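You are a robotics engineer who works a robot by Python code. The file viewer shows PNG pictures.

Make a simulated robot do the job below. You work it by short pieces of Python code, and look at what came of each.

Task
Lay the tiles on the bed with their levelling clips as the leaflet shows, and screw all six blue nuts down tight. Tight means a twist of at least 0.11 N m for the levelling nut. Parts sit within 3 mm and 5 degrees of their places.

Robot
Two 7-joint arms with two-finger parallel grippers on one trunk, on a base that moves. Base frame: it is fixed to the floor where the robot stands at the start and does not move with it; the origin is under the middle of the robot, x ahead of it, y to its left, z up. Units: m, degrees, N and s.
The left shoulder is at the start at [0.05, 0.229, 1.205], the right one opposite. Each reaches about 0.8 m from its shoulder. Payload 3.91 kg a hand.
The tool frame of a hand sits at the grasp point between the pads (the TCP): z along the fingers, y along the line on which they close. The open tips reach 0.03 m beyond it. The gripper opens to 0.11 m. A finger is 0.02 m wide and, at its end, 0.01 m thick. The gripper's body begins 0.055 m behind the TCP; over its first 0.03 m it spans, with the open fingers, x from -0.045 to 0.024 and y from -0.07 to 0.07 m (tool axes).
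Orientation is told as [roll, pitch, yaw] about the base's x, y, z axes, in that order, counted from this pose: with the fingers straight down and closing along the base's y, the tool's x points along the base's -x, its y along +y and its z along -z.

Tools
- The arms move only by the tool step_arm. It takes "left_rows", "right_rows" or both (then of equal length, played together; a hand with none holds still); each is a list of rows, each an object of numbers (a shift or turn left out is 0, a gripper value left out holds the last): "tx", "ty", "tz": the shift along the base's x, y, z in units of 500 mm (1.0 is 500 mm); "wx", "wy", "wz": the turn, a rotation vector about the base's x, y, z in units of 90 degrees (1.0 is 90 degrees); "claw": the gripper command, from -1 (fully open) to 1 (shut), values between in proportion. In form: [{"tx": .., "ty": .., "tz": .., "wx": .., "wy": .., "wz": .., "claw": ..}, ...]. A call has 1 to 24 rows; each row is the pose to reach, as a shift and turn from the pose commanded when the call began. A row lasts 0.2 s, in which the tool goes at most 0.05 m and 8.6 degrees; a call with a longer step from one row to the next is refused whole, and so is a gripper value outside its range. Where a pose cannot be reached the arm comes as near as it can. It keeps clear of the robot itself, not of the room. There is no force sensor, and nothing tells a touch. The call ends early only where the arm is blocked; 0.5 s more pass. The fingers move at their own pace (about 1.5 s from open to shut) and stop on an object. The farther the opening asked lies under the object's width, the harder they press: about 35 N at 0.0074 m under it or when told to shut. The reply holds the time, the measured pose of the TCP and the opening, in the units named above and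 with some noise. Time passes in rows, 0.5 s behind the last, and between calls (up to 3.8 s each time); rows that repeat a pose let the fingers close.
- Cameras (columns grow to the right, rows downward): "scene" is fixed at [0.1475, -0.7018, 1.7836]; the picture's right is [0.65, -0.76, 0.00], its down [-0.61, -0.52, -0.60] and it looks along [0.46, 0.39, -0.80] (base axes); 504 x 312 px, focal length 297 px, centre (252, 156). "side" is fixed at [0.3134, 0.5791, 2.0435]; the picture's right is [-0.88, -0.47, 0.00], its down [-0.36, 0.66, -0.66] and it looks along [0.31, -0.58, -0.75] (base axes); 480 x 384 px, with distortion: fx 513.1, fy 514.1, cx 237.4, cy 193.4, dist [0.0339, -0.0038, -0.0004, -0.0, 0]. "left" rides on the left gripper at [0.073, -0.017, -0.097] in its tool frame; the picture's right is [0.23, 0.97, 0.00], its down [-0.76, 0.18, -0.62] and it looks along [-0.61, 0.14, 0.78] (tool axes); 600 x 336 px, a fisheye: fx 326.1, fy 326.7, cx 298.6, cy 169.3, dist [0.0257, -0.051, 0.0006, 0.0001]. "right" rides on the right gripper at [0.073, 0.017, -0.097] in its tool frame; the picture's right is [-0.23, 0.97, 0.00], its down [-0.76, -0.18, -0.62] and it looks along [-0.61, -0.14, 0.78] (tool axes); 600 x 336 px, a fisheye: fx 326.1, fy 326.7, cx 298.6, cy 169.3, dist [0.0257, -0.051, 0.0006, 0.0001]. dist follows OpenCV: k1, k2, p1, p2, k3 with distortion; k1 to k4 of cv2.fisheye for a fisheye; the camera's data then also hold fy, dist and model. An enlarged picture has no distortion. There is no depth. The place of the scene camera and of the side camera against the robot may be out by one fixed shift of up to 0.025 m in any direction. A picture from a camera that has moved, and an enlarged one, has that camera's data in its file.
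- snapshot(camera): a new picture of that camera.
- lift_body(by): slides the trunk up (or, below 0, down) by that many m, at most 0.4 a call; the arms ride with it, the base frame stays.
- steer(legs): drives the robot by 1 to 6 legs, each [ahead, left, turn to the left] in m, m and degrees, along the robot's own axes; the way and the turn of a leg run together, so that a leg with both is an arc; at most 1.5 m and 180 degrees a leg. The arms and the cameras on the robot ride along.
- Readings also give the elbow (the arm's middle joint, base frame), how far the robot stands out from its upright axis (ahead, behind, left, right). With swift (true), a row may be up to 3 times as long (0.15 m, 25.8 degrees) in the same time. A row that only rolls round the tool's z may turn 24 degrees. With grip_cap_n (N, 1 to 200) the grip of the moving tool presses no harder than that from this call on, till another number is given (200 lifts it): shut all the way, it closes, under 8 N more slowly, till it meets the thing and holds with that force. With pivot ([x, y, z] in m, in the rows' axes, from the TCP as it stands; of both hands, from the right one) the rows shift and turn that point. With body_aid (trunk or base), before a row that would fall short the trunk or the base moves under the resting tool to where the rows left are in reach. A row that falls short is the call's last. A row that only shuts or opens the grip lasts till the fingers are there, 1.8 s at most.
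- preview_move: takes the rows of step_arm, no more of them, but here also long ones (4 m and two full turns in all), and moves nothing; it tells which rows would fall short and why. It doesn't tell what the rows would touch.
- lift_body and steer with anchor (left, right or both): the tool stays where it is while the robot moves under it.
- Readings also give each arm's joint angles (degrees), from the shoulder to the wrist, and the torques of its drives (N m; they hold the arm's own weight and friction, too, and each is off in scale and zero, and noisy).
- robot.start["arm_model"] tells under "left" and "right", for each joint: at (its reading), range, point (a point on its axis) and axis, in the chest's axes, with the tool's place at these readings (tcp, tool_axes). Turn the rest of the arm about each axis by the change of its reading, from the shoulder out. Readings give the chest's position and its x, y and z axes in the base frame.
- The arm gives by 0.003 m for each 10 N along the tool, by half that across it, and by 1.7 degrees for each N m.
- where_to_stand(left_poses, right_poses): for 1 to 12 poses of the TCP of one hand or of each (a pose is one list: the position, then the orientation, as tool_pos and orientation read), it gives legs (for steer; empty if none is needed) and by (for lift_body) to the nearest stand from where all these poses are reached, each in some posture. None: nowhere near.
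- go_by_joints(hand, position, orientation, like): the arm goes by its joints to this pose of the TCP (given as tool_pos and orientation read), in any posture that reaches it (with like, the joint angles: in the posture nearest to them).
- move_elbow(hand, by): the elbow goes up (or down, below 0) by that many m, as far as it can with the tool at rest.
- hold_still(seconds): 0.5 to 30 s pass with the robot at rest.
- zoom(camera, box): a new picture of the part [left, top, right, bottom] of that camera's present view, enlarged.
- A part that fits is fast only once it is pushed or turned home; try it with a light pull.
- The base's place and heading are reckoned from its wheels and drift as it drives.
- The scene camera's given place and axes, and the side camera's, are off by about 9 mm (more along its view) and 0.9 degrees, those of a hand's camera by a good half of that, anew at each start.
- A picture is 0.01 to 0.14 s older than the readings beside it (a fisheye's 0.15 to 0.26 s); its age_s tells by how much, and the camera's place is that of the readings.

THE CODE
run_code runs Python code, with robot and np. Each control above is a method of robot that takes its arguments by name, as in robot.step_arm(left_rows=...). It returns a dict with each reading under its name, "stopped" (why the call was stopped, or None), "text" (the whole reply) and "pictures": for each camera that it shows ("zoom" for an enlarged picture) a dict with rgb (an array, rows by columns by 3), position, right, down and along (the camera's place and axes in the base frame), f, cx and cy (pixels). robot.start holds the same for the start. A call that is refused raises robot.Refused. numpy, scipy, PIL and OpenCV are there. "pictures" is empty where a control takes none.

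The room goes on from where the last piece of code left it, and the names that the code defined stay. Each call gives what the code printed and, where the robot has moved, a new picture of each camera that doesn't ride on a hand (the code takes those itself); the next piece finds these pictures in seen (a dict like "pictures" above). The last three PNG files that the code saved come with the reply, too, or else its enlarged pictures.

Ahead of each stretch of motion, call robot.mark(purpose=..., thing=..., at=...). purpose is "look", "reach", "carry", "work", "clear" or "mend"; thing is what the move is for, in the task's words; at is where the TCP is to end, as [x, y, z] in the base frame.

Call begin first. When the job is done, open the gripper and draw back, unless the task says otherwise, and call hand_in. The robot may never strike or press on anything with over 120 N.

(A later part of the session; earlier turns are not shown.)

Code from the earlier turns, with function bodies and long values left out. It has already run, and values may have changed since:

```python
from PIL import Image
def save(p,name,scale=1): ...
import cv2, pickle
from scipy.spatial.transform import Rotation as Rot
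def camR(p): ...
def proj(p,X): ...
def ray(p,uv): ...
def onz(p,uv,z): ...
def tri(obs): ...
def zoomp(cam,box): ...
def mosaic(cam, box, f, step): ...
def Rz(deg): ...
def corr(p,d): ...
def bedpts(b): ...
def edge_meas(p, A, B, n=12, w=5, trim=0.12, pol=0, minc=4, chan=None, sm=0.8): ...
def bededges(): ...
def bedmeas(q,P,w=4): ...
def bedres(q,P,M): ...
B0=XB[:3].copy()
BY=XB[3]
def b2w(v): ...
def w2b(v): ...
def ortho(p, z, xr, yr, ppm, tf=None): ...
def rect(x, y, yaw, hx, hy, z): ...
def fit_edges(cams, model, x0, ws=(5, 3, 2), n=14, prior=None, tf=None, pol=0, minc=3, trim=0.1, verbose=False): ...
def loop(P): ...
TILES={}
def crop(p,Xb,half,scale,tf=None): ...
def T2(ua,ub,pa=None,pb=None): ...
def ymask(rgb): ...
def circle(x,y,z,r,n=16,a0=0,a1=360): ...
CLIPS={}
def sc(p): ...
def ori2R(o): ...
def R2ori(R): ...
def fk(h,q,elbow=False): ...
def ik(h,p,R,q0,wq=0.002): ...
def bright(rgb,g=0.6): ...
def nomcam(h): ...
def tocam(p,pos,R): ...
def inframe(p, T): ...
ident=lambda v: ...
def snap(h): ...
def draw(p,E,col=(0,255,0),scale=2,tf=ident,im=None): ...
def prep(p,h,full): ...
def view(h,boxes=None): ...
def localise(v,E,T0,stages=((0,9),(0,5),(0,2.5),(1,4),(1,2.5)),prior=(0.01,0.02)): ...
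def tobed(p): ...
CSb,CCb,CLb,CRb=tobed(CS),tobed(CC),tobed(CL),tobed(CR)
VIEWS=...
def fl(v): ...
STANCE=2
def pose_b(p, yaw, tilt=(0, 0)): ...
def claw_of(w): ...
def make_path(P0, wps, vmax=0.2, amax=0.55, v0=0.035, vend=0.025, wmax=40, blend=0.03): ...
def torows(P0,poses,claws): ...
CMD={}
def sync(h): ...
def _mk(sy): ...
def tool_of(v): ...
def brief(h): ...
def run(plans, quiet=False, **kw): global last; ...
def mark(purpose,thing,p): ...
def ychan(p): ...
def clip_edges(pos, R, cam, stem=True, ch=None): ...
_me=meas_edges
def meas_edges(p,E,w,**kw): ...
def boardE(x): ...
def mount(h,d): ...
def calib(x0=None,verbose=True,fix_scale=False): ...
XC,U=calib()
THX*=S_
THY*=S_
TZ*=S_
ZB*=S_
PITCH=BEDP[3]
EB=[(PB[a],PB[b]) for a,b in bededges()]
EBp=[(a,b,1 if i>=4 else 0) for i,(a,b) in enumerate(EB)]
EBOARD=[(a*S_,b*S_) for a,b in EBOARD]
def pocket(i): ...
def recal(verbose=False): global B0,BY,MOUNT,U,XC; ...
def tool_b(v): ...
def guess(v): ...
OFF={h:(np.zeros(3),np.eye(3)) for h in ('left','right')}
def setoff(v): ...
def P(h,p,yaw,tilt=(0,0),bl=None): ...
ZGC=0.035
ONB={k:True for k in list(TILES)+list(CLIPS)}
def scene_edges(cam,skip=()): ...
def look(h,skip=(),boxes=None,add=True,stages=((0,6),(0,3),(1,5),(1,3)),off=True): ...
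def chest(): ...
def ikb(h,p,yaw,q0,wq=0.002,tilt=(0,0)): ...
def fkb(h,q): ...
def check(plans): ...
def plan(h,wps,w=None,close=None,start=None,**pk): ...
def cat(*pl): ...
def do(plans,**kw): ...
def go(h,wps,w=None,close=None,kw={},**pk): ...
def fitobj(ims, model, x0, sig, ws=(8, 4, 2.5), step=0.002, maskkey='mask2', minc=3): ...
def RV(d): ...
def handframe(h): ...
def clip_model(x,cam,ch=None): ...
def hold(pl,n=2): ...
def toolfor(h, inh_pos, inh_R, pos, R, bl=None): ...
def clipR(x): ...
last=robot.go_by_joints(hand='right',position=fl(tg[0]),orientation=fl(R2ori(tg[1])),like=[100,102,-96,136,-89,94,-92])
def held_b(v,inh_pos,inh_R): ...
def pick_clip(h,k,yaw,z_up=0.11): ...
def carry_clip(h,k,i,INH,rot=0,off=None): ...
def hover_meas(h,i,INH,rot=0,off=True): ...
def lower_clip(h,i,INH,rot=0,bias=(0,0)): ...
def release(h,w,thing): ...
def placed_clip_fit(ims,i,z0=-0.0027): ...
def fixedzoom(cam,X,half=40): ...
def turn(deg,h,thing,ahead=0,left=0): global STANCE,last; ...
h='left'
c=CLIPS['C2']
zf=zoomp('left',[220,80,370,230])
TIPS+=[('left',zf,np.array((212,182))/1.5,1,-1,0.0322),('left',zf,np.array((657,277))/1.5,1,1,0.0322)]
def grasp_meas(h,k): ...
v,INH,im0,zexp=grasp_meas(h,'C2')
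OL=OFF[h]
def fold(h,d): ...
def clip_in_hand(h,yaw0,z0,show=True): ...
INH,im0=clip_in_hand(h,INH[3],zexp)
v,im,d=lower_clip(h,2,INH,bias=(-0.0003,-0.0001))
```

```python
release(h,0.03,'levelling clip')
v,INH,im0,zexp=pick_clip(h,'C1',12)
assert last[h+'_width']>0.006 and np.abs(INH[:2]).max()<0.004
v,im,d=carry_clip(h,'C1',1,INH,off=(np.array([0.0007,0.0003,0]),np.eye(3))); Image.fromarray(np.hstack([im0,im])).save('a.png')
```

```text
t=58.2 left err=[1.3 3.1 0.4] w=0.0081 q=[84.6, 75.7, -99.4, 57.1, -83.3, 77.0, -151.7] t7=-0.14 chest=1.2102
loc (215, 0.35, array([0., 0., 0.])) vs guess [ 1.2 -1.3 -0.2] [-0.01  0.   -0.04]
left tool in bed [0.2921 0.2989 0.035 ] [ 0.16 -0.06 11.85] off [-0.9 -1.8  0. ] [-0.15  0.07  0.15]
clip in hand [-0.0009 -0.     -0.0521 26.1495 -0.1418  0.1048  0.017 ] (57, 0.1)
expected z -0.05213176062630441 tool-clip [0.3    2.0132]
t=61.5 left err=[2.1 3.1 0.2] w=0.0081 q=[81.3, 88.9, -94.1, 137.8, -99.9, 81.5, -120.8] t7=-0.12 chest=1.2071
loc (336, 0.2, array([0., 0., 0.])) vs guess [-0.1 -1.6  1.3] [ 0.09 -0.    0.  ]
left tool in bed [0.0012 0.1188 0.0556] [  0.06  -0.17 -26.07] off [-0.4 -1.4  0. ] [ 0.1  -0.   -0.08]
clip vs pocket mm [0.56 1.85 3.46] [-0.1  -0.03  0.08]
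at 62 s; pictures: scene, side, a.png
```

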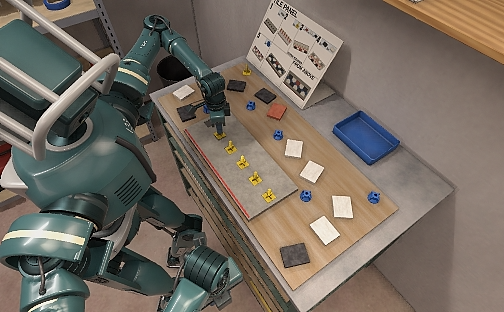

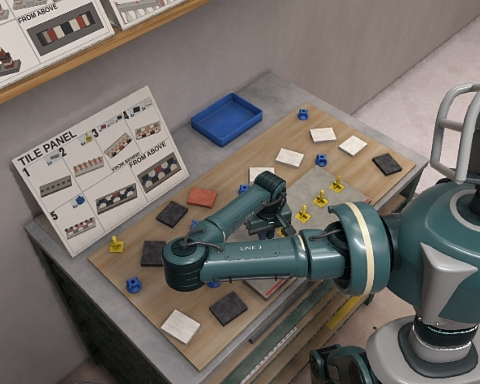

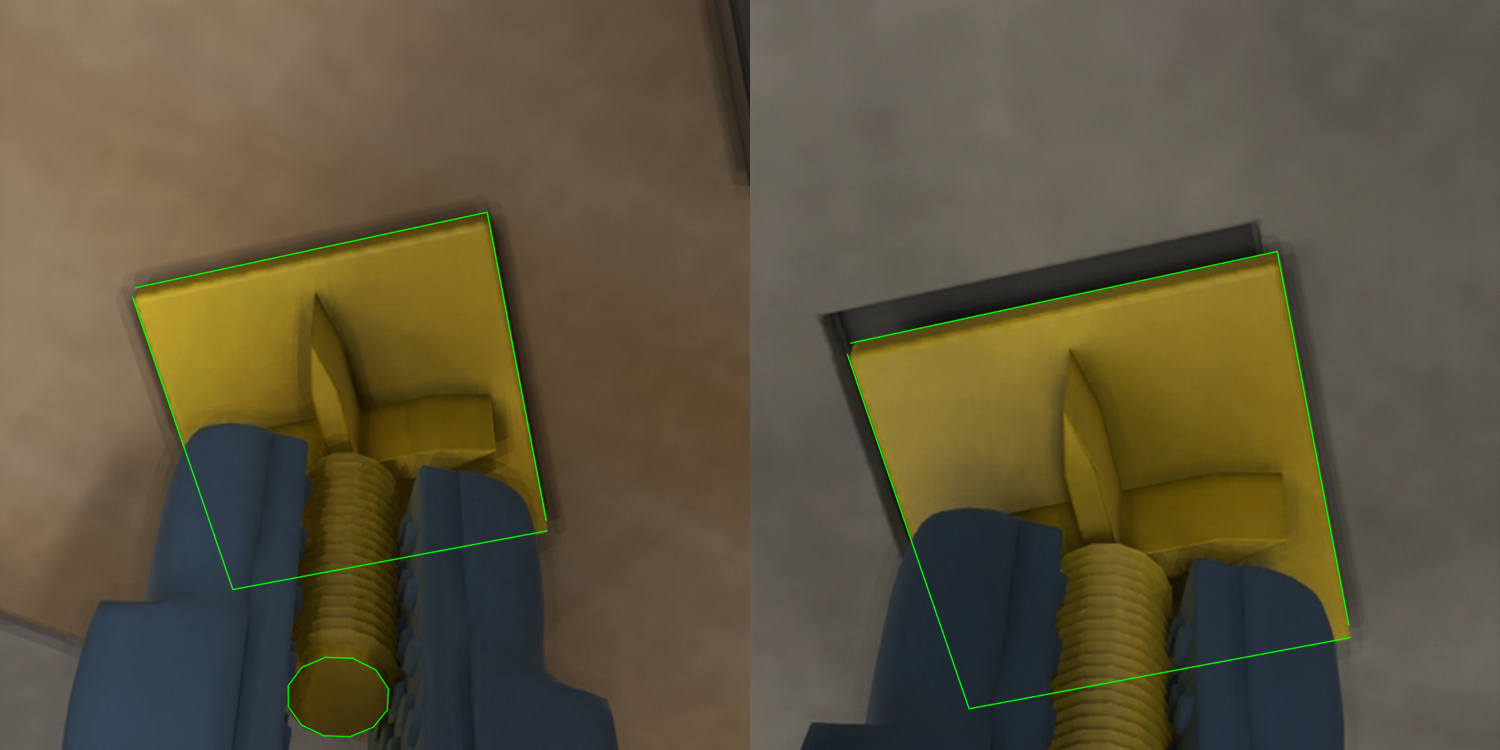

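```python
v,im,d=lower_clip(h,1,INH,bias=(-0.0003,0)); Image.fromarray(im).save('a.png')
```

```text
t=62.6 left err=[1.8 2.3 0.8] w=0.0081 q=[80.5, 88.2, -94.5, 137.6, -100.9, 80.7, -120.1] t7=-0.04 chest=1.2071
loc (323, 0.16, array([0., 0., 0.])) vs guess [-0.5 -1.3  0.3] [ 0.25  0.11 -0.06]
clip vs pocket mm [-0.11 -0.7  -1.57] [-0.03 -0.01  0.06]
at 63 s; pictures: scene, side, a.png
```

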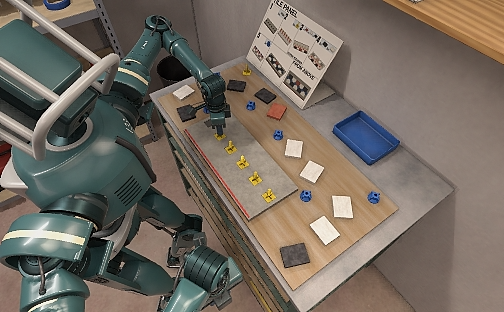

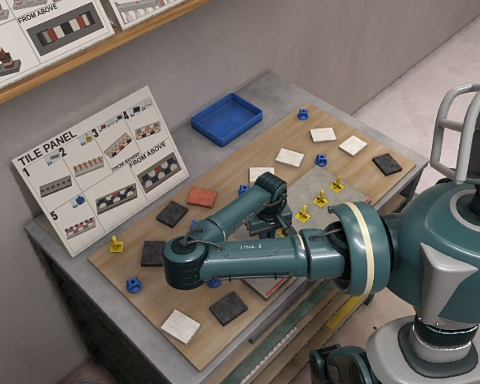

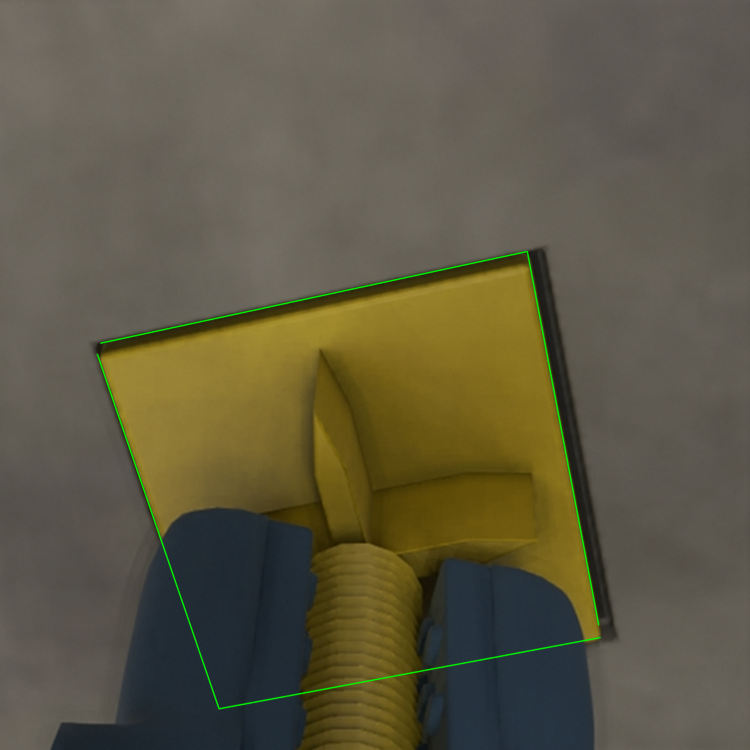

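```python
def seat_release(h,d,w=0.03):
    tg=(CMD[h][0]+Rz(BY)@np.r_[-0.7*d[:2],-0.0003],CMD[h][1]); mark('carry','levelling clip',tg[0]); run({h:([tg,tg],[0.0,w])},quiet=True)
seat_release(h,d)
recal(); fold(h,[-0.0003,-0.001,0])
v,INH,im0,zexp=pick_clip(h,'C0',26)
assert last[h+'_width']>0.006 and np.abs(INH[:2]).max()<0.004
v,im,d=carry_clip(h,'C0',0,INH); Image.fromarray(np.hstack([im0,im])).save('a.png')
```

```text
t=67.6 left err=[1.9 0.6 0.3] w=0.0078 q=[75.4, 74.8, -87.1, 38.3, -83.8, 80.0, -155.3] t7=-0.06 chest=1.2081
loc (23, 0.11, array([0.0004, 0.0006, 0.0001])) vs guess [ 3.5 -0.6  0.7] [-0.08  0.83  0.19]
left tool in bed [0.3023 0.3867 0.0347] [ 0.55  0.64 26.41] off [-1.7 -0.6  0.3] [-0.44 -0.72 -0.41]
clip in hand [-0.0021 -0.0002 -0.0519 21.8408 -0.1037 -0.1335  0.0169] (57, 0.05)
expected z -0.05186611504772602 tool-clip [1.4896 1.0644]
t=70.9 left err=[ 0.9 -0.7  0.3] w=0.0078 q=[81.7, 106.1, -95.4, 138.6, -98.9, 79.6, -132.7] t7=-0.1 chest=1.2056
loc (262, 0.29, array([0., 0., 0.])) vs guess [ 0.3  0.2 -0.1] [ 0.01 -0.01 -0.12]
left tool in bed [0.0031 0.1946 0.0561] [  0.24  -0.06 -21.65] off [-0.9  0.4 -0.8] [ 0.01  0.23 -0.19]
clip vs pocket mm [ 1.19 -0.08  4.26] [ 0.05 -0.23  0.19]
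at 71 s; pictures: scene, side, a.png
```

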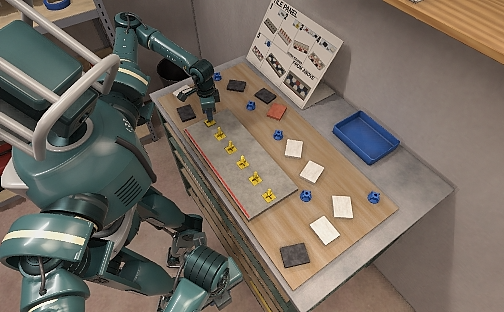

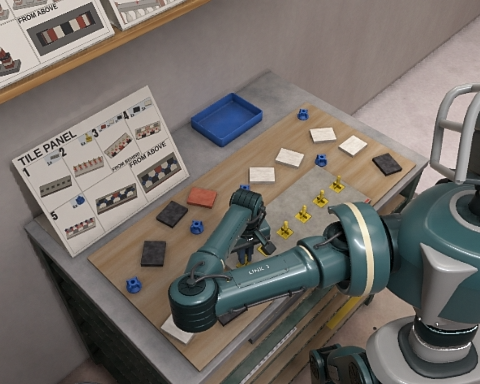

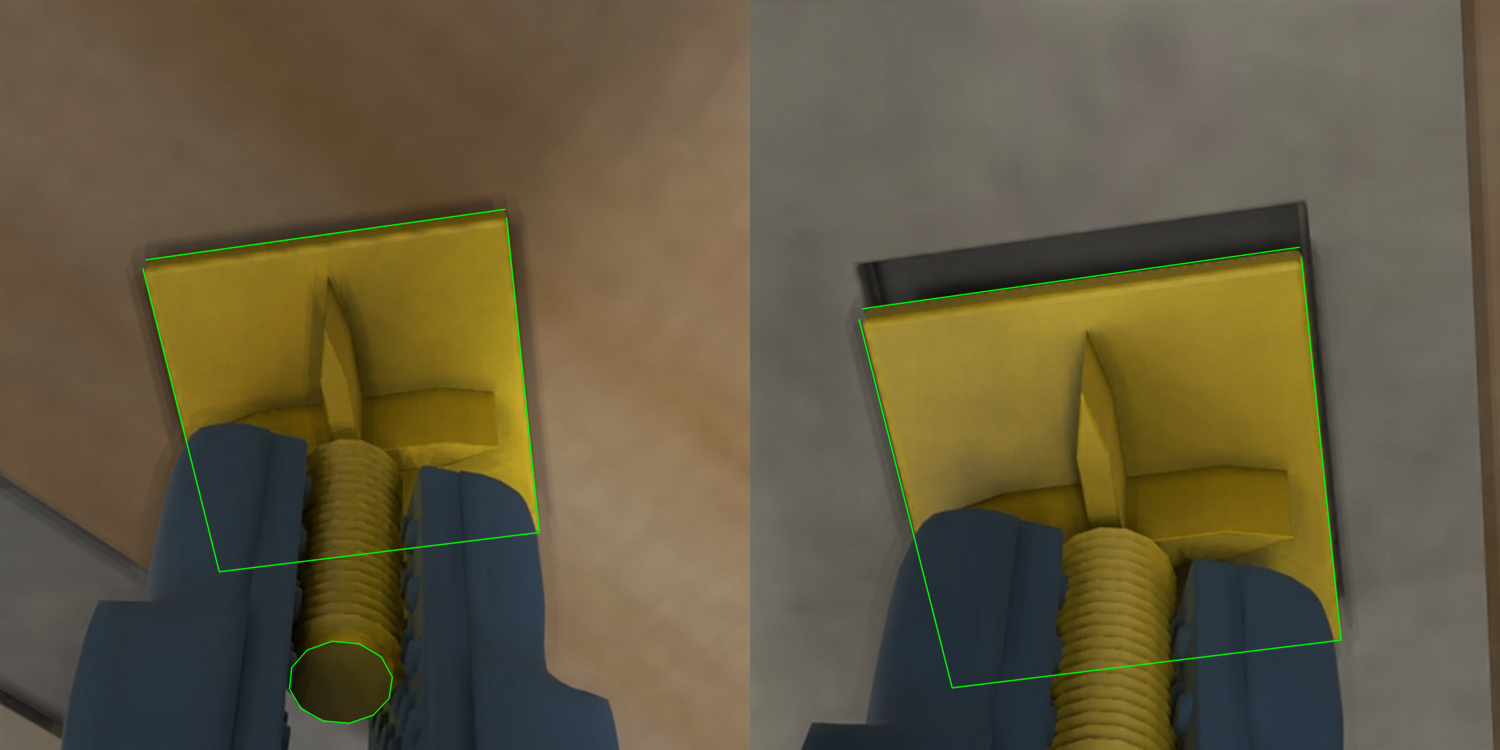

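```python
VIEWS.pop(-2)
INH,im0=clip_in_hand(h,INH[3],-0.0522)
v,im,d=lower_clip(h,0,INH,bias=(0.0,0)); Image.fromarray(np.hstack([im0,im])).save('a.png')
```

```text
clip in hand [-0.0019 -0.0001 -0.0522 21.7122 -0.075   0.0113  0.0169] (56, 0.07)
t=72.0 left err=[ 1.4 -0.9  2.1] w=0.0078 q=[80.9, 106.0, -96.3, 138.8, -100.2, 78.4, -132.2] t7=-0.04 chest=1.2057
loc (219, 0.29, array([0.0001, 0.    , 0.    ])) vs guess [-0.7  2.4 -0.2] [-0.2  -0.1   0.05]
clip vs pocket mm [-0.89  0.69 -2.01] [ 0.12 -0.26  0.05]
at 72 s; pictures: scene, side, a.png
```

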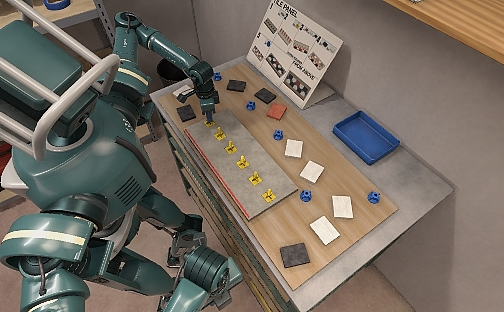

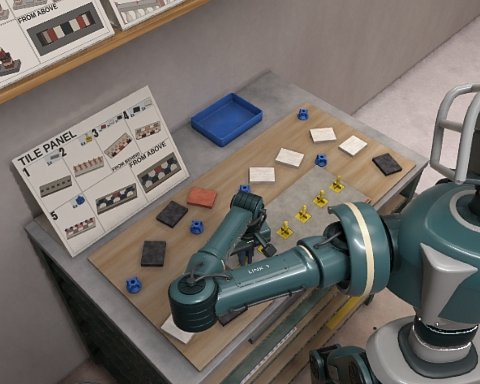

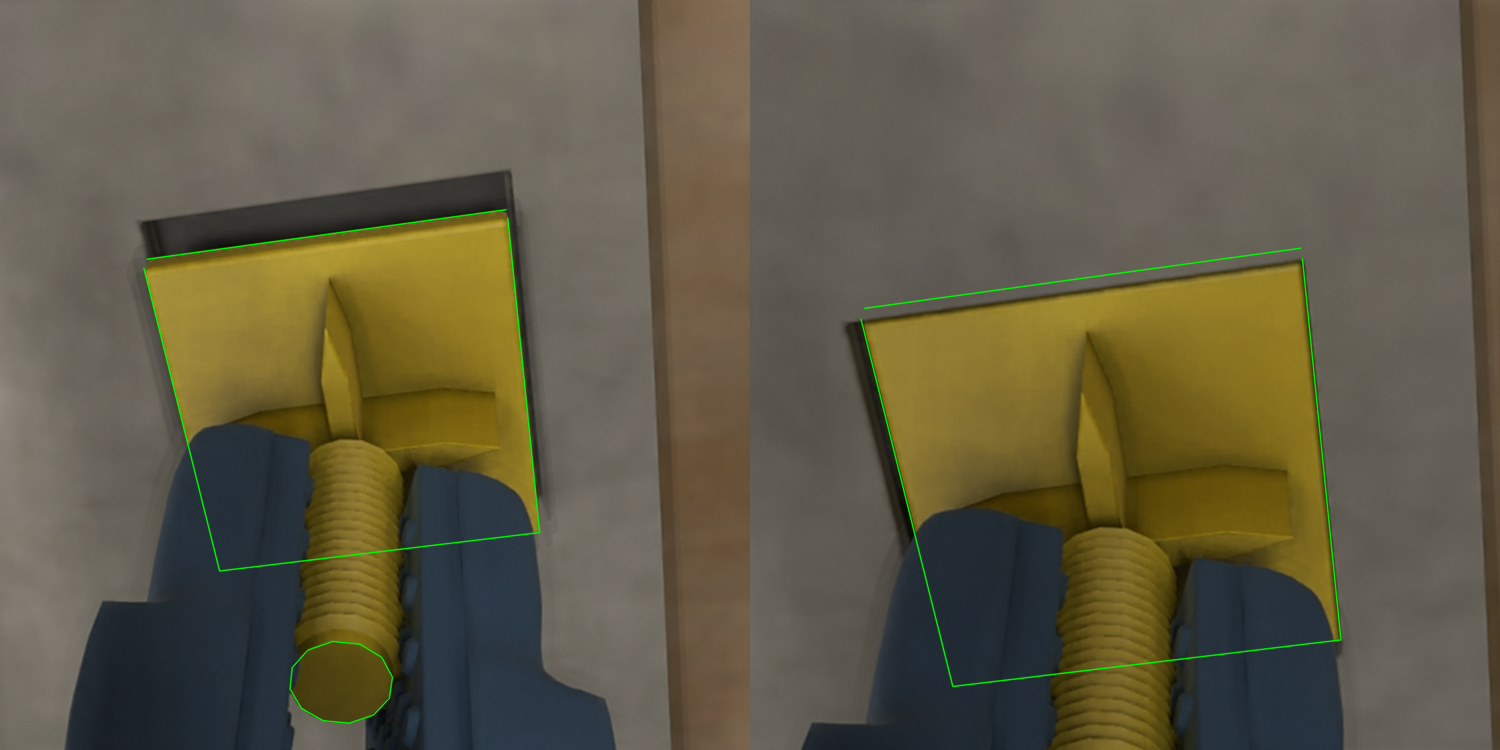

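```python
seat_release(h,d)
TH=TZ-ZB; ZGT=ZB+0.0325
def tile_edges(pos,R,pol=0):
    return [(pos+R@a,pos+R@b,pol) for a,b in loop(rect(0,0,0,THX,THY,TH))]
def tileR(x): return RV([x[4],x[5],0])@Rz(x[3])
def handview(h,boxes=None):
    return view(h,boxes or [[150,0,330,180],[270,0,450,180],[200,120,400,320]])
def tile_in_hand(v,yaw0,z0,x0=(0,0),tilt=0.01):
    h=v['h']; ims=[inframe(z,handframe(h)) for z in v['zs']]; f=inframe(v['full'],handframe(h))
    m=lambda x:tile_edges(x[:3],tileR(x))
    x,n=fitobj([f],m,[x0[0],x0[1],z0,yaw0,0,0],[0.003,0.003,1e-6,2,0.01,0.01],ws=(6,3),maskkey='mask',step=0.003)
    x,n=fitobj(ims,m,x,[0.003,0.003,1e-6,2,tilt,tilt],ws=(5,3),maskkey='mask')
    print('tile in hand',x.round(5),n); return x,draw(f,m(x))
def pick_tile(h,k,hy,z_up=0.085,first=None):
    # hy: the hand's yaw when the tile lies in its place
    t=TILES[k]; yaw=hy+t[2]; p0=w2b(CMD[h][0]); up=(CMD[h][0]+[0,0,z_up-p0[2]],CMD[h][1],0.025)
    OFF[h]=(np.zeros(3),np.eye(3))
    a=plan(h,(first or [up])+[P(h,[t[0],t[1],0.075],yaw,bl=0.033),P(h,[t[0],t[1],ZGT],yaw)],w=lambda s:0.076 if s>0.9 else None,close=0.0,vend=0.015)
    mark('reach','tile',b2w([t[0],t[1],ZGT])); do({h:a})
    v=look(h,skip=(k,)); p,R=tool_b(v); print('tool-tile',(p[:2]-t[:2])*1000,'tips over board',p[2]-0.03-ZB)
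    x,im=tile_in_hand(v,-hy,ZB-p[2])
    return v,x,im
v,INT,im=pick_tile(h,'K1',90,z_up=0.11); Image.fromarray(im).save('a.png')
```

```text
t=79.2 left err=[ 1.3 -0.9 -0.9] w=0.0575 q=[76.4, 92.7, -94.2, 80.8, -86.4, 72.7, -23.5] t7=-0.08 chest=1.2055
loc (98, 0.26, array([0.    , 0.0001, 0.0001])) vs guess [2.9 0.7 0.7] [-0.25 -0.05  0.08]
left tool in bed [0.2127 0.3309 0.0143] [  0.16   0.07 133.39] off [-2.7  1.1  1. ] [ 0.13 -0.11 -0.13]
tool-tile [ 2.8796 -0.2672] tips over board 0.0014512239815115506
tile in hand [ -0.0012  -0.0001  -0.0314 -89.8437  -0.0027   0.0004] (77, 0.3)
at 79 s; pictures: scene, side, a.png
```

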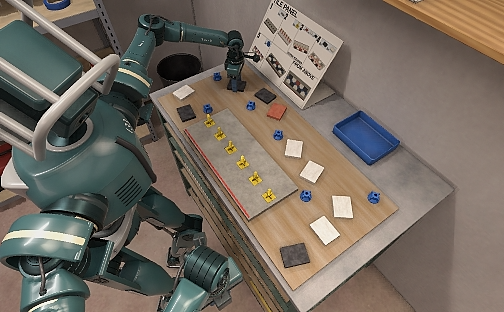

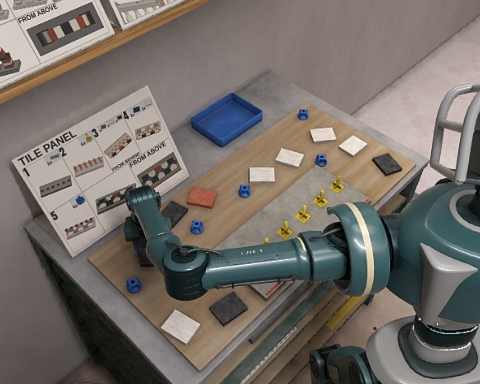

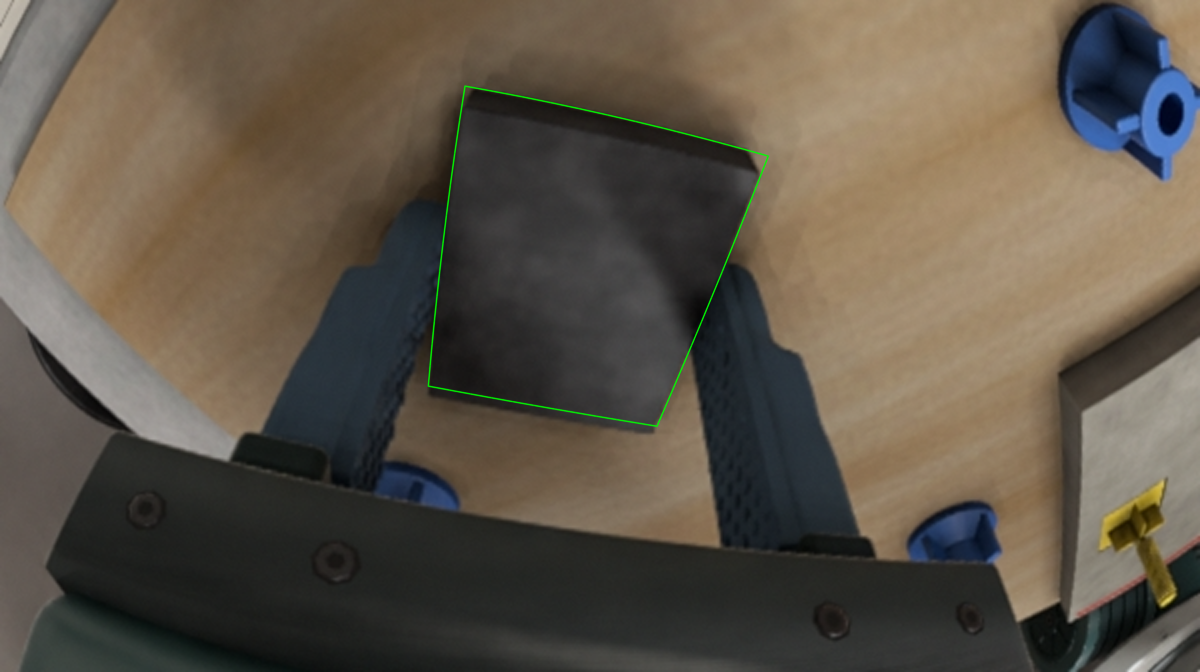

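```python
def tile_edges(pos,R,cam,kind):
    E=[]; c=R.T@(cam-pos)
    for (A,B),(A2,B2) in zip(loop(rect(0,0,0,THX,THY,TH)),loop(rect(0,0,0,THX,THY,0))):
        n=(A+B)/2*[1,1,0]; n/=np.linalg.norm(n); facing=(c-A)@n>0
        if kind=='K': e=(A2,B2) if facing else (A,B); E.append((pos+R@e[0],pos+R@e[1],1))
        elif kind=='W': E.append((pos+R@A,pos+R@B,-1))
        else: e=(A2,B2) if facing else (A,B); E.append((pos+R@e[0],pos+R@e[1],0))
    return E
def scene_edges(cam,skip=()):
    E=list(EBp)+list(EBOARD)
    for k,t in TILES.items():
        if ONB[k] and k not in skip: E+=tile_edges(np.array([t[0],t[1],ZB]),Rz(t[2]),cam,k[0])
    for k,c in CLIPS.items():
        if ONB[k] and k not in skip: E+=clip_edges(np.array([c[0],c[1],ZB]),Rz(c[2]),cam)
    return E
for k in ['K0','K1','K2','K3']:
    t=TILES[k]; xs=[]
    for cam in (CSb,CCb):
        x,n=fitobj([cam],lambda x:tile_edges(np.array([x[0],x[1],ZB]),Rz(x[2]),cam['position'],'K'),t,[0.003,0.003,2],ws=(4,2.5),maskkey=None); xs.append(x)
    print(k,t,xs); TILES[k]=np.mean(xs,0)
def tile_in_hand(v,k,yaw0,z0,x0=(0,0),tilt=0.01,sz=1e-6):
    h=v['h']; ims=[inframe(z,handframe(h)) for z in v['zs']]; f=inframe(v['full'],handframe(h))
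    m=lambda x:tile_edges(x[:3],tileR(x),f['position'],k[0])
    x,n=fitobj([f],m,[x0[0],x0[1],z0,yaw0,0,0],[0.003,0.003,1e-6,2,0.01,0.01],ws=(8,3),maskkey='mask',step=0.003)
    x,n=fitobj(ims,m,x,[0.003,0.003,sz,2,tilt,tilt],ws=(5,3),maskkey='mask')
    print('tile in hand',x.round(5),n); return x,draw(f,m(x))
VIEWS.pop(); v=look(h,skip=('K1',)); p,R=tool_b(v); print((p[:2]-TILES['K1'][:2])*1000)
INT,im=tile_in_hand(v,'K1',-90,ZB-p[2]); tile_in_hand(v,'K1',-90,ZB-p[2],tilt=1,sz=0.002); Image.fromarray(np.vstack([im,draw(inframe(v['full'],v['Tb']),v['E'])])).save('a.png')
```

```text
K0 [-0.0483  0.3064 -7.9046] [array([-0.0484,  0.3067, -8.0592]), array([-0.0484,  0.3064, -7.9992])]
K1 [ 0.2098  0.3312 43.2526] [array([ 0.2097,  0.3313, 43.3473]), array([ 0.2096,  0.3309, 43.41  ])]
K2 [ 0.2773  0.2075 11.9414] [array([ 0.2773,  0.2076, 11.8418]), array([ 0.2772,  0.2074, 11.8678])]
K3 [-0.0476 -0.3889 68.056 ] [array([-0.0478, -0.3888, 68.0287]), array([-0.0478, -0.3889, 67.9503])]
loc (96, 0.08, array([0.    , 0.0001, 0.0001])) vs guess [3.1 0.2 0.1] [-0.38  0.02 -0.05]
left tool in bed [0.2129 0.3304 0.0137] [  0.3    0.12 133.26] off [-2.8  1.6  1.7] [ 0.24 -0.21 -0.  ]
[ 3.2564 -0.6845]
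tile in hand [  0.0021  -0.0003  -0.0308 -89.719    0.0073   0.6063] (87, 0.29)
tile in hand [  0.0018  -0.0005  -0.0303 -89.4546   0.5453   1.1744] (94, 0.19)
at 79 s; pictures: a.png
```

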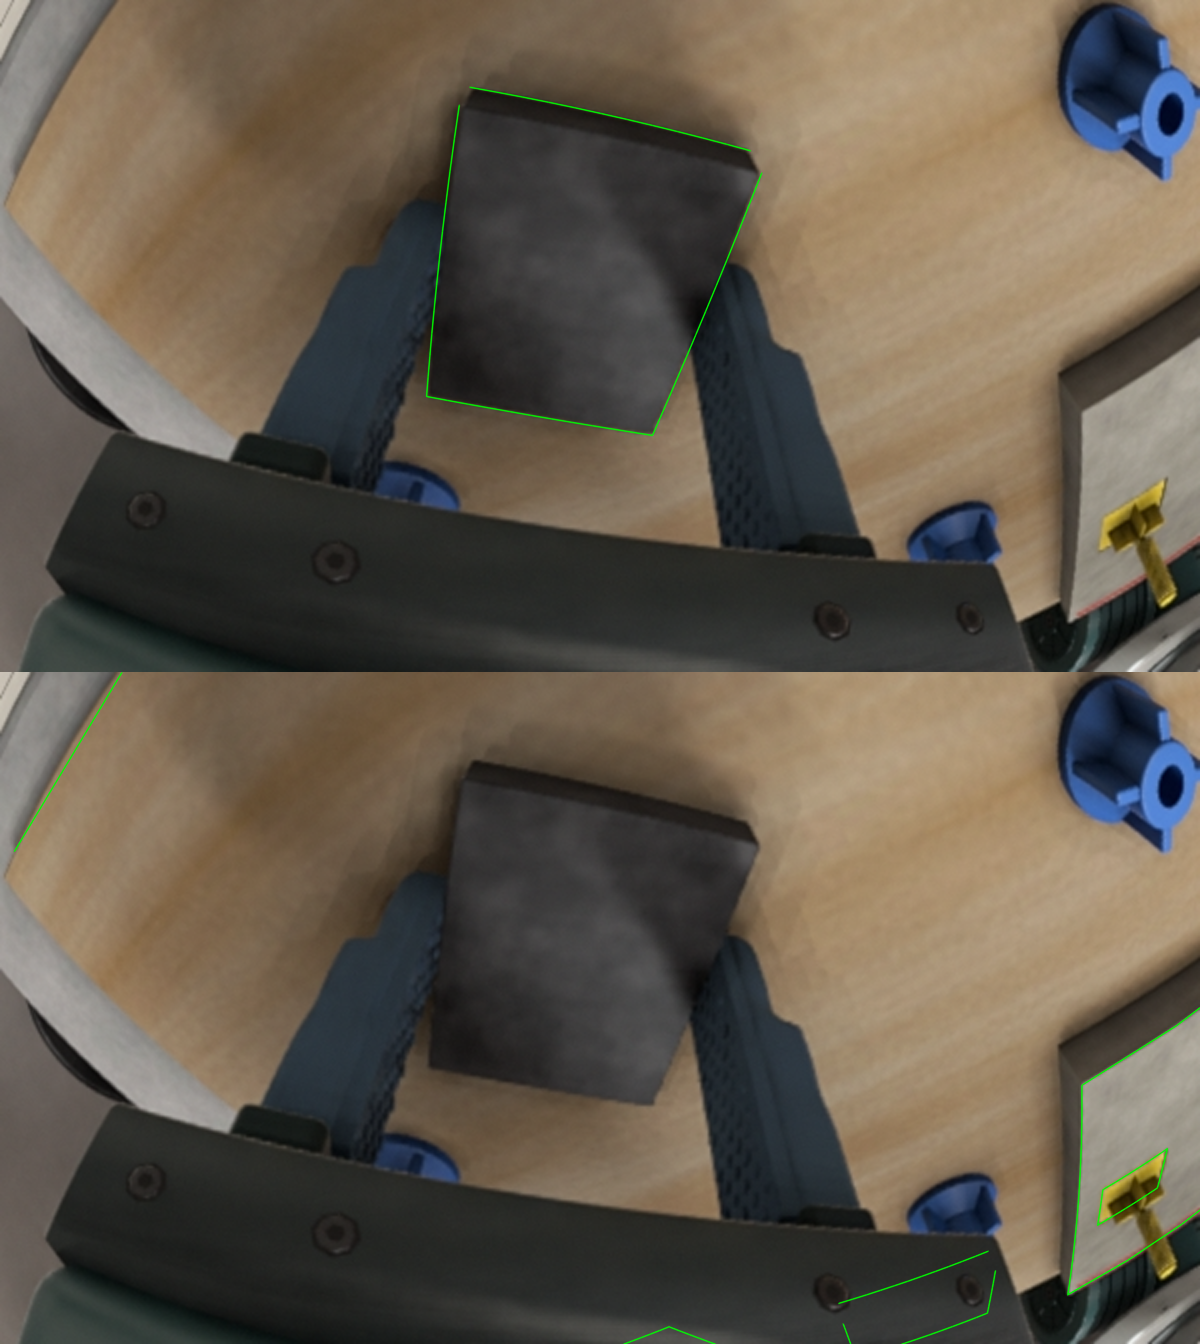

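```python
VIEWS.pop()
XT=THX+0.0017
def slot(j,row): return np.array([row*XT,(2-j)*PITCH,0.])
INT[4:6]=0
def carry_back(h,k,j,INT,off=None):
    ONB[k]=False; OFF[h]=off or (np.zeros(3),np.eye(3)); ip,iR=INT[:3],tileR(INT); s=slot(j,1); I=np.eye(3)
    up=(CMD[h][0]+[0,0,0.055],CMD[h][1],0.027)
    a=hold(plan(h,[up,toolfor(h,ip,iR,s+[0.055,0,0.032],I,bl=0.025),toolfor(h,ip,iR,s+[0.018,0,0.004],I)],vend=0.012),2)
    mark('carry','tile',b2w(s+[0,0,0.032])); do({h:a})
    return tile_meas(h,k,j,1,INT)
def tile_meas(h,k,j,row,INT,off=True):
    v=look(h,off=off); p,R=held_b(v,INT[:3],tileR(INT)); d=p-slot(j,row)
    print('tile vs slot mm',(1000*d).round(2),np.degrees(Rot.from_matrix(R).as_rotvec()).round(2))
    f=inframe(v['full'],v['Tb']); im=draw(f,v['E']); im=draw(f,tile_edges(p,R,f['position'],k[0]),col=(255,0,0),im=im)
    return v,im,d
v,im,d=carry_back(h,'K1',0,INT); Image.fromarray(im).save('a.png')
x,_=tile_in_hand(v,'K1',-90,INT[2],x0=INT[:2],tilt=1,sz=0.002)
zc=zoomp(h,[190,20,420,250]); save(zc,'b.png',1.8)
```

```text
t=81.7 left err=[ 0.5 -0.   1.5] w=0.0575 q=[73.4, 92.9, -88.7, 128.4, -99.1, 77.8, -18.1] t7=-0.06 chest=1.2028
loc (168, 0.19, array([0., 0., 0.])) vs guess [-0.4 -1.4  1. ] [-0.21 -0.14 -0.12]
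left tool in bed [0.0494 0.1526 0.036 ] [-0.29 -0.03 89.64] off [-0.5  1.9 -1.2] [0.06 0.28 0.08]
tile vs slot mm [19.13 -1.66  5.22] [ 0.03 -0.29 -0.08]
tile in hand [  0.0025   0.      -0.0316 -89.7795   0.0732  -0.0566] (93, 0.09)
at 82 s; pictures: scene, side, a.png, b.png
```

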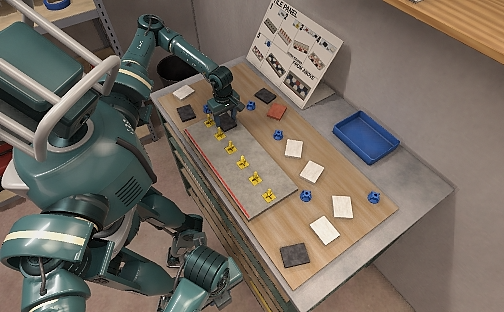

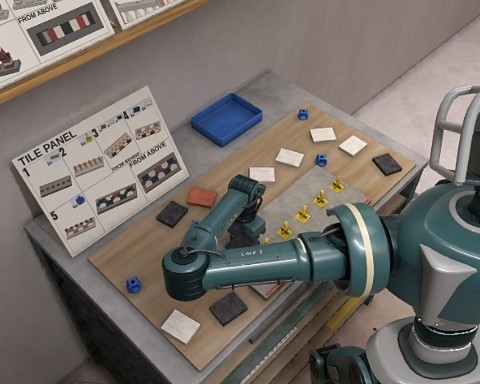

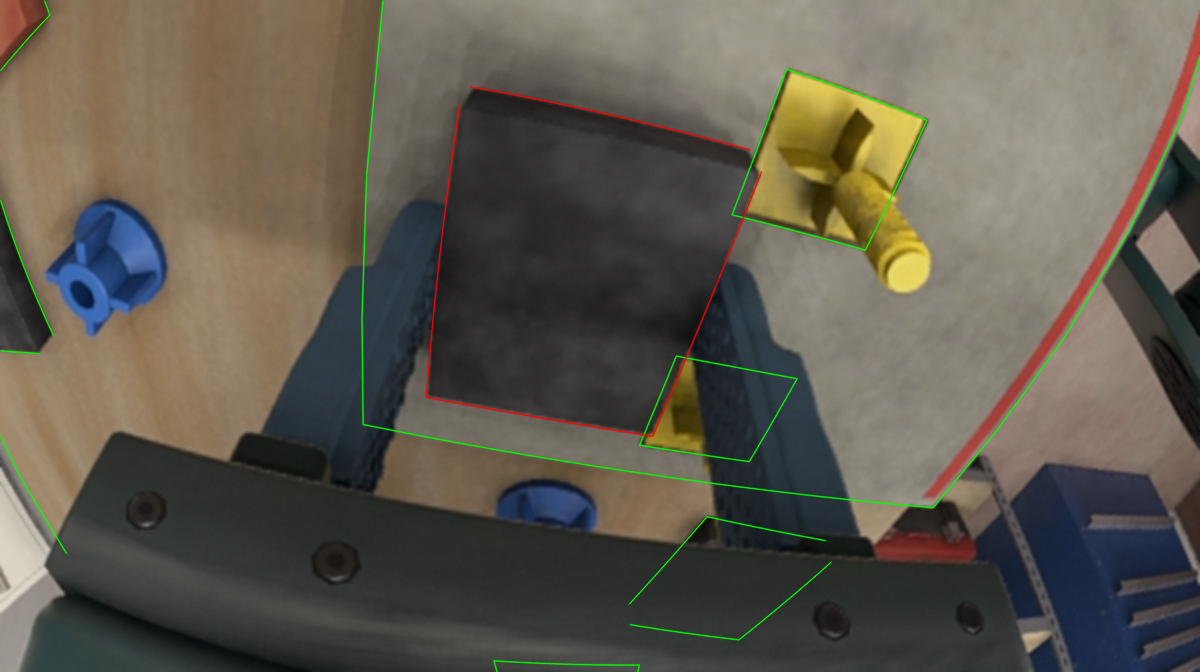

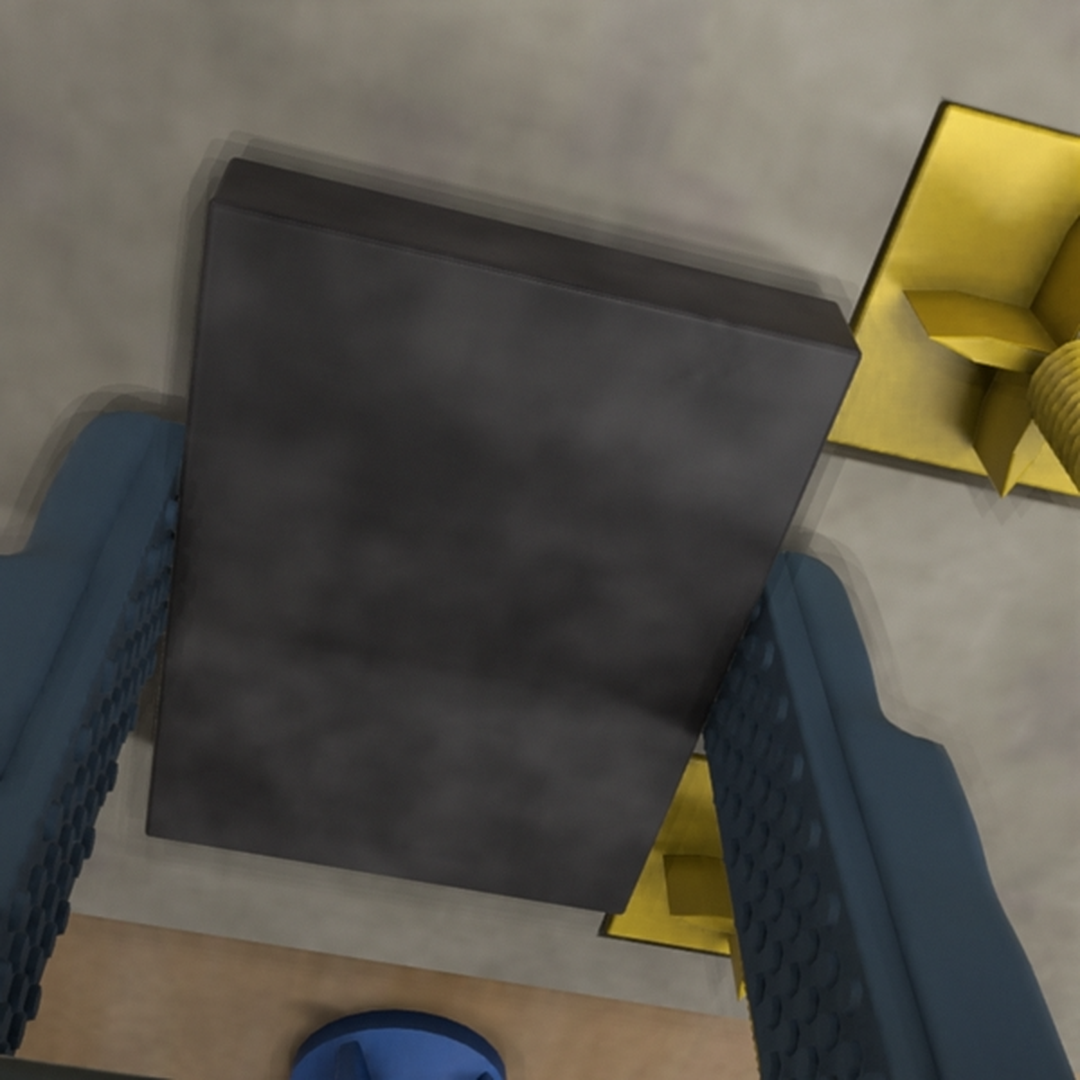

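```python
INT=x.copy()
def slide_back(h,k,j,INT,dy=0,dx=0):
    ip,iR=INT[:3],tileR(INT); s=slot(j,1)+[dx,dy,0]; I=np.eye(3)
    a=hold(plan(h,[toolfor(h,ip,iR,s+[0.0155,0,-0.0006],I,bl=0.002),toolfor(h,ip,iR,s+[0,0,-0.0006],I)],vmax=0.02,v0=0.015,vend=0.008),1)
    mark('carry','tile',a[0][-1][0]); do({h:a})
    return tile_meas(h,k,j,1,INT,off=False)
v,im,d=slide_back(h,'K1',0,INT,dy=-0.0003,dx=0.0003); Image.fromarray(im).save('a.png')
x,_=tile_in_hand(v,'K1',-90,INT[2],x0=INT[:2],tilt=1,sz=0.002)
zc=zoomp(h,[300,20,500,250]); save(zc,'b.png',1.8)
```

```text
t=83.3 left err=[0.5 0.2 1.7] w=0.0575 q=[72.3, 94.3, -89.1, 131.8, -100.3, 76.8, -15.9] t7=0.04 chest=1.2029
loc (106, 0.15, array([0.0001, 0.0001, 0.    ])) vs guess [4.1 0.6 1.2] [-0.75  0.73  0.71]
tile vs slot mm [ 1.88 -0.03  1.47] [-0.54  0.88  0.6 ]
tile in hand [  0.0025   0.      -0.0316 -89.7589   0.0639  -0.1128] (75, 0.1)
at 83 s; pictures: scene, side, a.png, b.png
```

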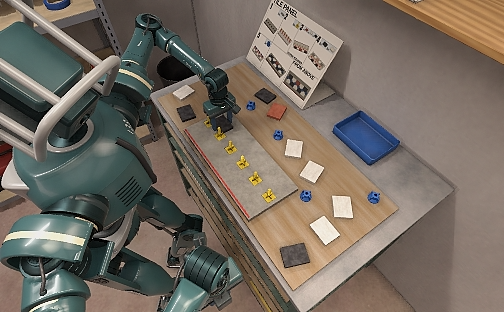

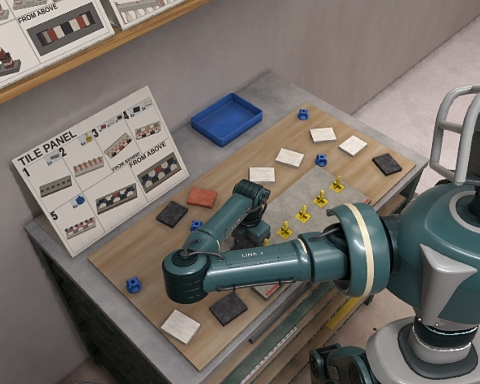

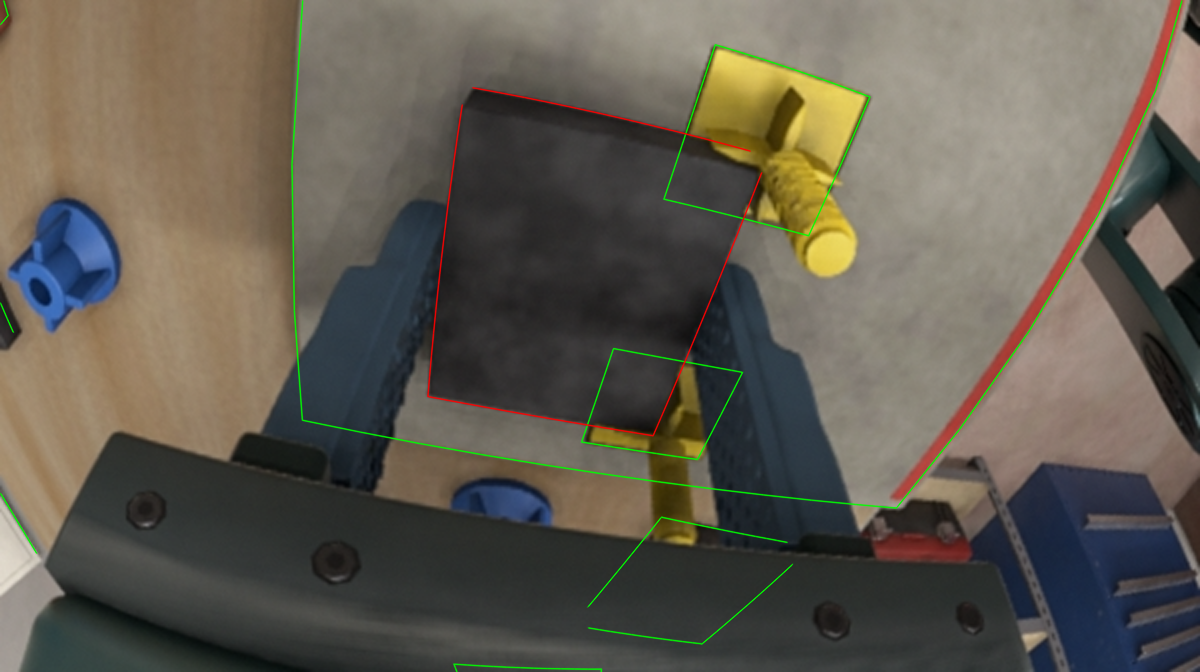

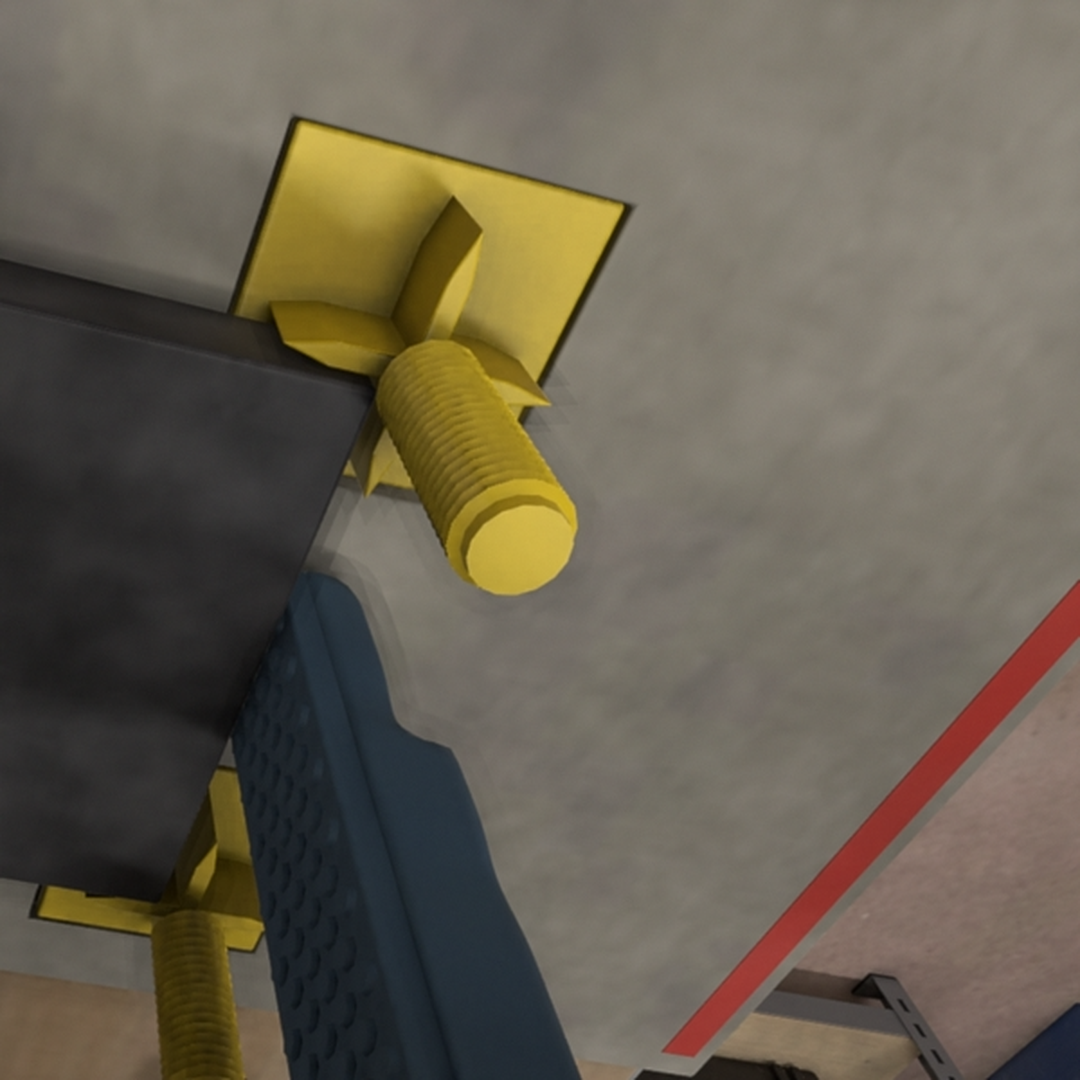

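```python
CHAN={'y':(0,1.5,-1.5),'b':(0,0,1.),'r':(1.,-1.,0),None:None}
OCC=[]   # boxes (pos,R,half) in the pictures' frame that hide edges
def hidden(cam,X):
    for pos,R,hf in OCC:
        o=R.T@(cam-pos); d=R.T@(X-cam)
        with np.errstate(divide='ignore',invalid='ignore'): t1=(-hf-o)/d; t2=(hf-o)/d
        tn=np.minimum(t1,t2).max(); tf=np.maximum(t1,t2).min()
        if tn<tf and tf>0 and tn<1-0.004/np.linalg.norm(d): return True
    return False
def meas_edges(p,E,w,step=0.004,maskkey='mask',minc=3,trim=0.0015):
    M=[]
    if maskkey and 'mask2' not in p: ychan(p)
    for kind in set(e[3] if len(e)>3 else None for e in E):
        ii=[i for i,e in enumerate(E) if (e[3] if len(e)>3 else None)==kind]
        mk=maskkey and ('mask2' if kind in('y','b') else maskkey)
        for m in _me(p,[E[i] for i in ii],w,step=min(step,0.002) if kind in('y','b') else step,maskkey=mk,minc=minc if kind is None else 5,chan=CHAN[kind],trim=trim):
            e=E[ii[m[0]]]
            if OCC and hidden(p['position'],e[0]+(e[1]-e[0])*m[1]): continue
            M.append((ii[m[0]],)+m[1:])
    return M
def redE(x): return [(a,b,-1,'r') for a,b in loop(np.array([[x[0],x[2],x[3]],[x[0],-x[2],x[3]],[x[1],-x[2],x[3]],[x[1],x[2],x[3]]]))]
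xr,n=fitobj([CSb,CCb,CLb,CRb],redE,[-0.0972,-0.0912,0.2205,0],[0.002,0.002,0.002,0.0005],ws=(6,3,2),maskkey=None,step=0.004); print(xr,n)
ERED=redE(xr); EBp=[(a,b,1,'b') if i>=4 else (a,b,0) for i,(a,b) in enumerate(EB)]
LAID={}
def tbox(pos,R,m=0.0015): return (pos+R@[0,0,TH/2],R,np.array([THX+m,THY+m,TH/2]))
def scene_edges(cam,skip=()):
    E=list(EBp)+list(EBOARD)+ERED
    for k,t in TILES.items():
        if ONB[k] and k not in skip: E+=tile_edges(np.array([t[0],t[1],ZB]),Rz(t[2]),cam,k[0])
    for k,c in CLIPS.items():
        if ONB[k] and k not in skip: E+=clip_edges(np.array([c[0],c[1],ZB]),Rz(c[2]),cam)
    return E
def look(h,skip=(),boxes=None,add=True,stages=((0,5),(0,2.5),(1,5),(1,3)),off=True,held=None,v=None):
    global OCC
    if v is None: v=view(h,boxes); v['stance']=STANCE; v['cmd']=CMD[h]
    g=guess(v)
    for p in [v['full']]+v['zs']: ychan(p)
    OCC=[tbox(np.array([t[0],t[1],0]),Rz(t[2])) for t in LAID.values()]
    if held is not None:
        v['Tb']=g; OCC.append(tbox(*held_b(v,held[:3],tileR(held)),0.003))
    v['E']=scene_edges(g[0],skip); T=localise(v,v['E'],g,stages=stages,prior=(0.002,0.003)); OCC=[]
    print('loc',v['q'],'vs guess',(1000*(T[0]-g[0])).round(1),np.degrees(Rot.from_matrix(T[1]@g[1].T).as_rotvec()).round(2))
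    if add and v['q'][0]>100: VIEWS.append({k:x for k,x in v.items() if k not in('full','zs','E')})
    if off: setoff(v)
    return v
def tile_meas(h,k,j,row,INT,off=True,v=None):
    v=look(h,off=off,held=INT,v=v)
    x,_=tile_in_hand(v,k,INT[3],INT[2],x0=INT[:2],tilt=1,sz=0.002)
    p,R=held_b(v,x[:3],tileR(x)); d=p-slot(j,row)
    print('tile vs slot mm',(1000*d).round(2),np.degrees(Rot.from_matrix(R).as_rotvec()).round(2))
    f=inframe(v['full'],v['Tb']); im=draw(f,v['E']); im=draw(f,tile_edges(p,R,f['position'],k[0]),col=(255,0,0),im=im)
    return v,im,d,x
VIEWS.pop()
v,im,d,x=tile_meas(h,'K1',0,1,INT,off=False,v=v); Image.fromarray(im).save('a.png')
```

```text
[-0.0973 -0.0913  0.2205  0.0004] (446, 0.04)
loc (296, 0.28, array([0., 0., 0.])) vs guess [ 1.5 -1.1  0.3] [-0.17 -0.08 -0.01]
tile in hand [  0.0025   0.      -0.0316 -89.7589   0.0639  -0.1129] (75, 0.1)
tile vs slot mm [ 2.03 -0.34  1.11] [ 0.1   0.06 -0.1 ]
at 83 s; pictures: a.png
```

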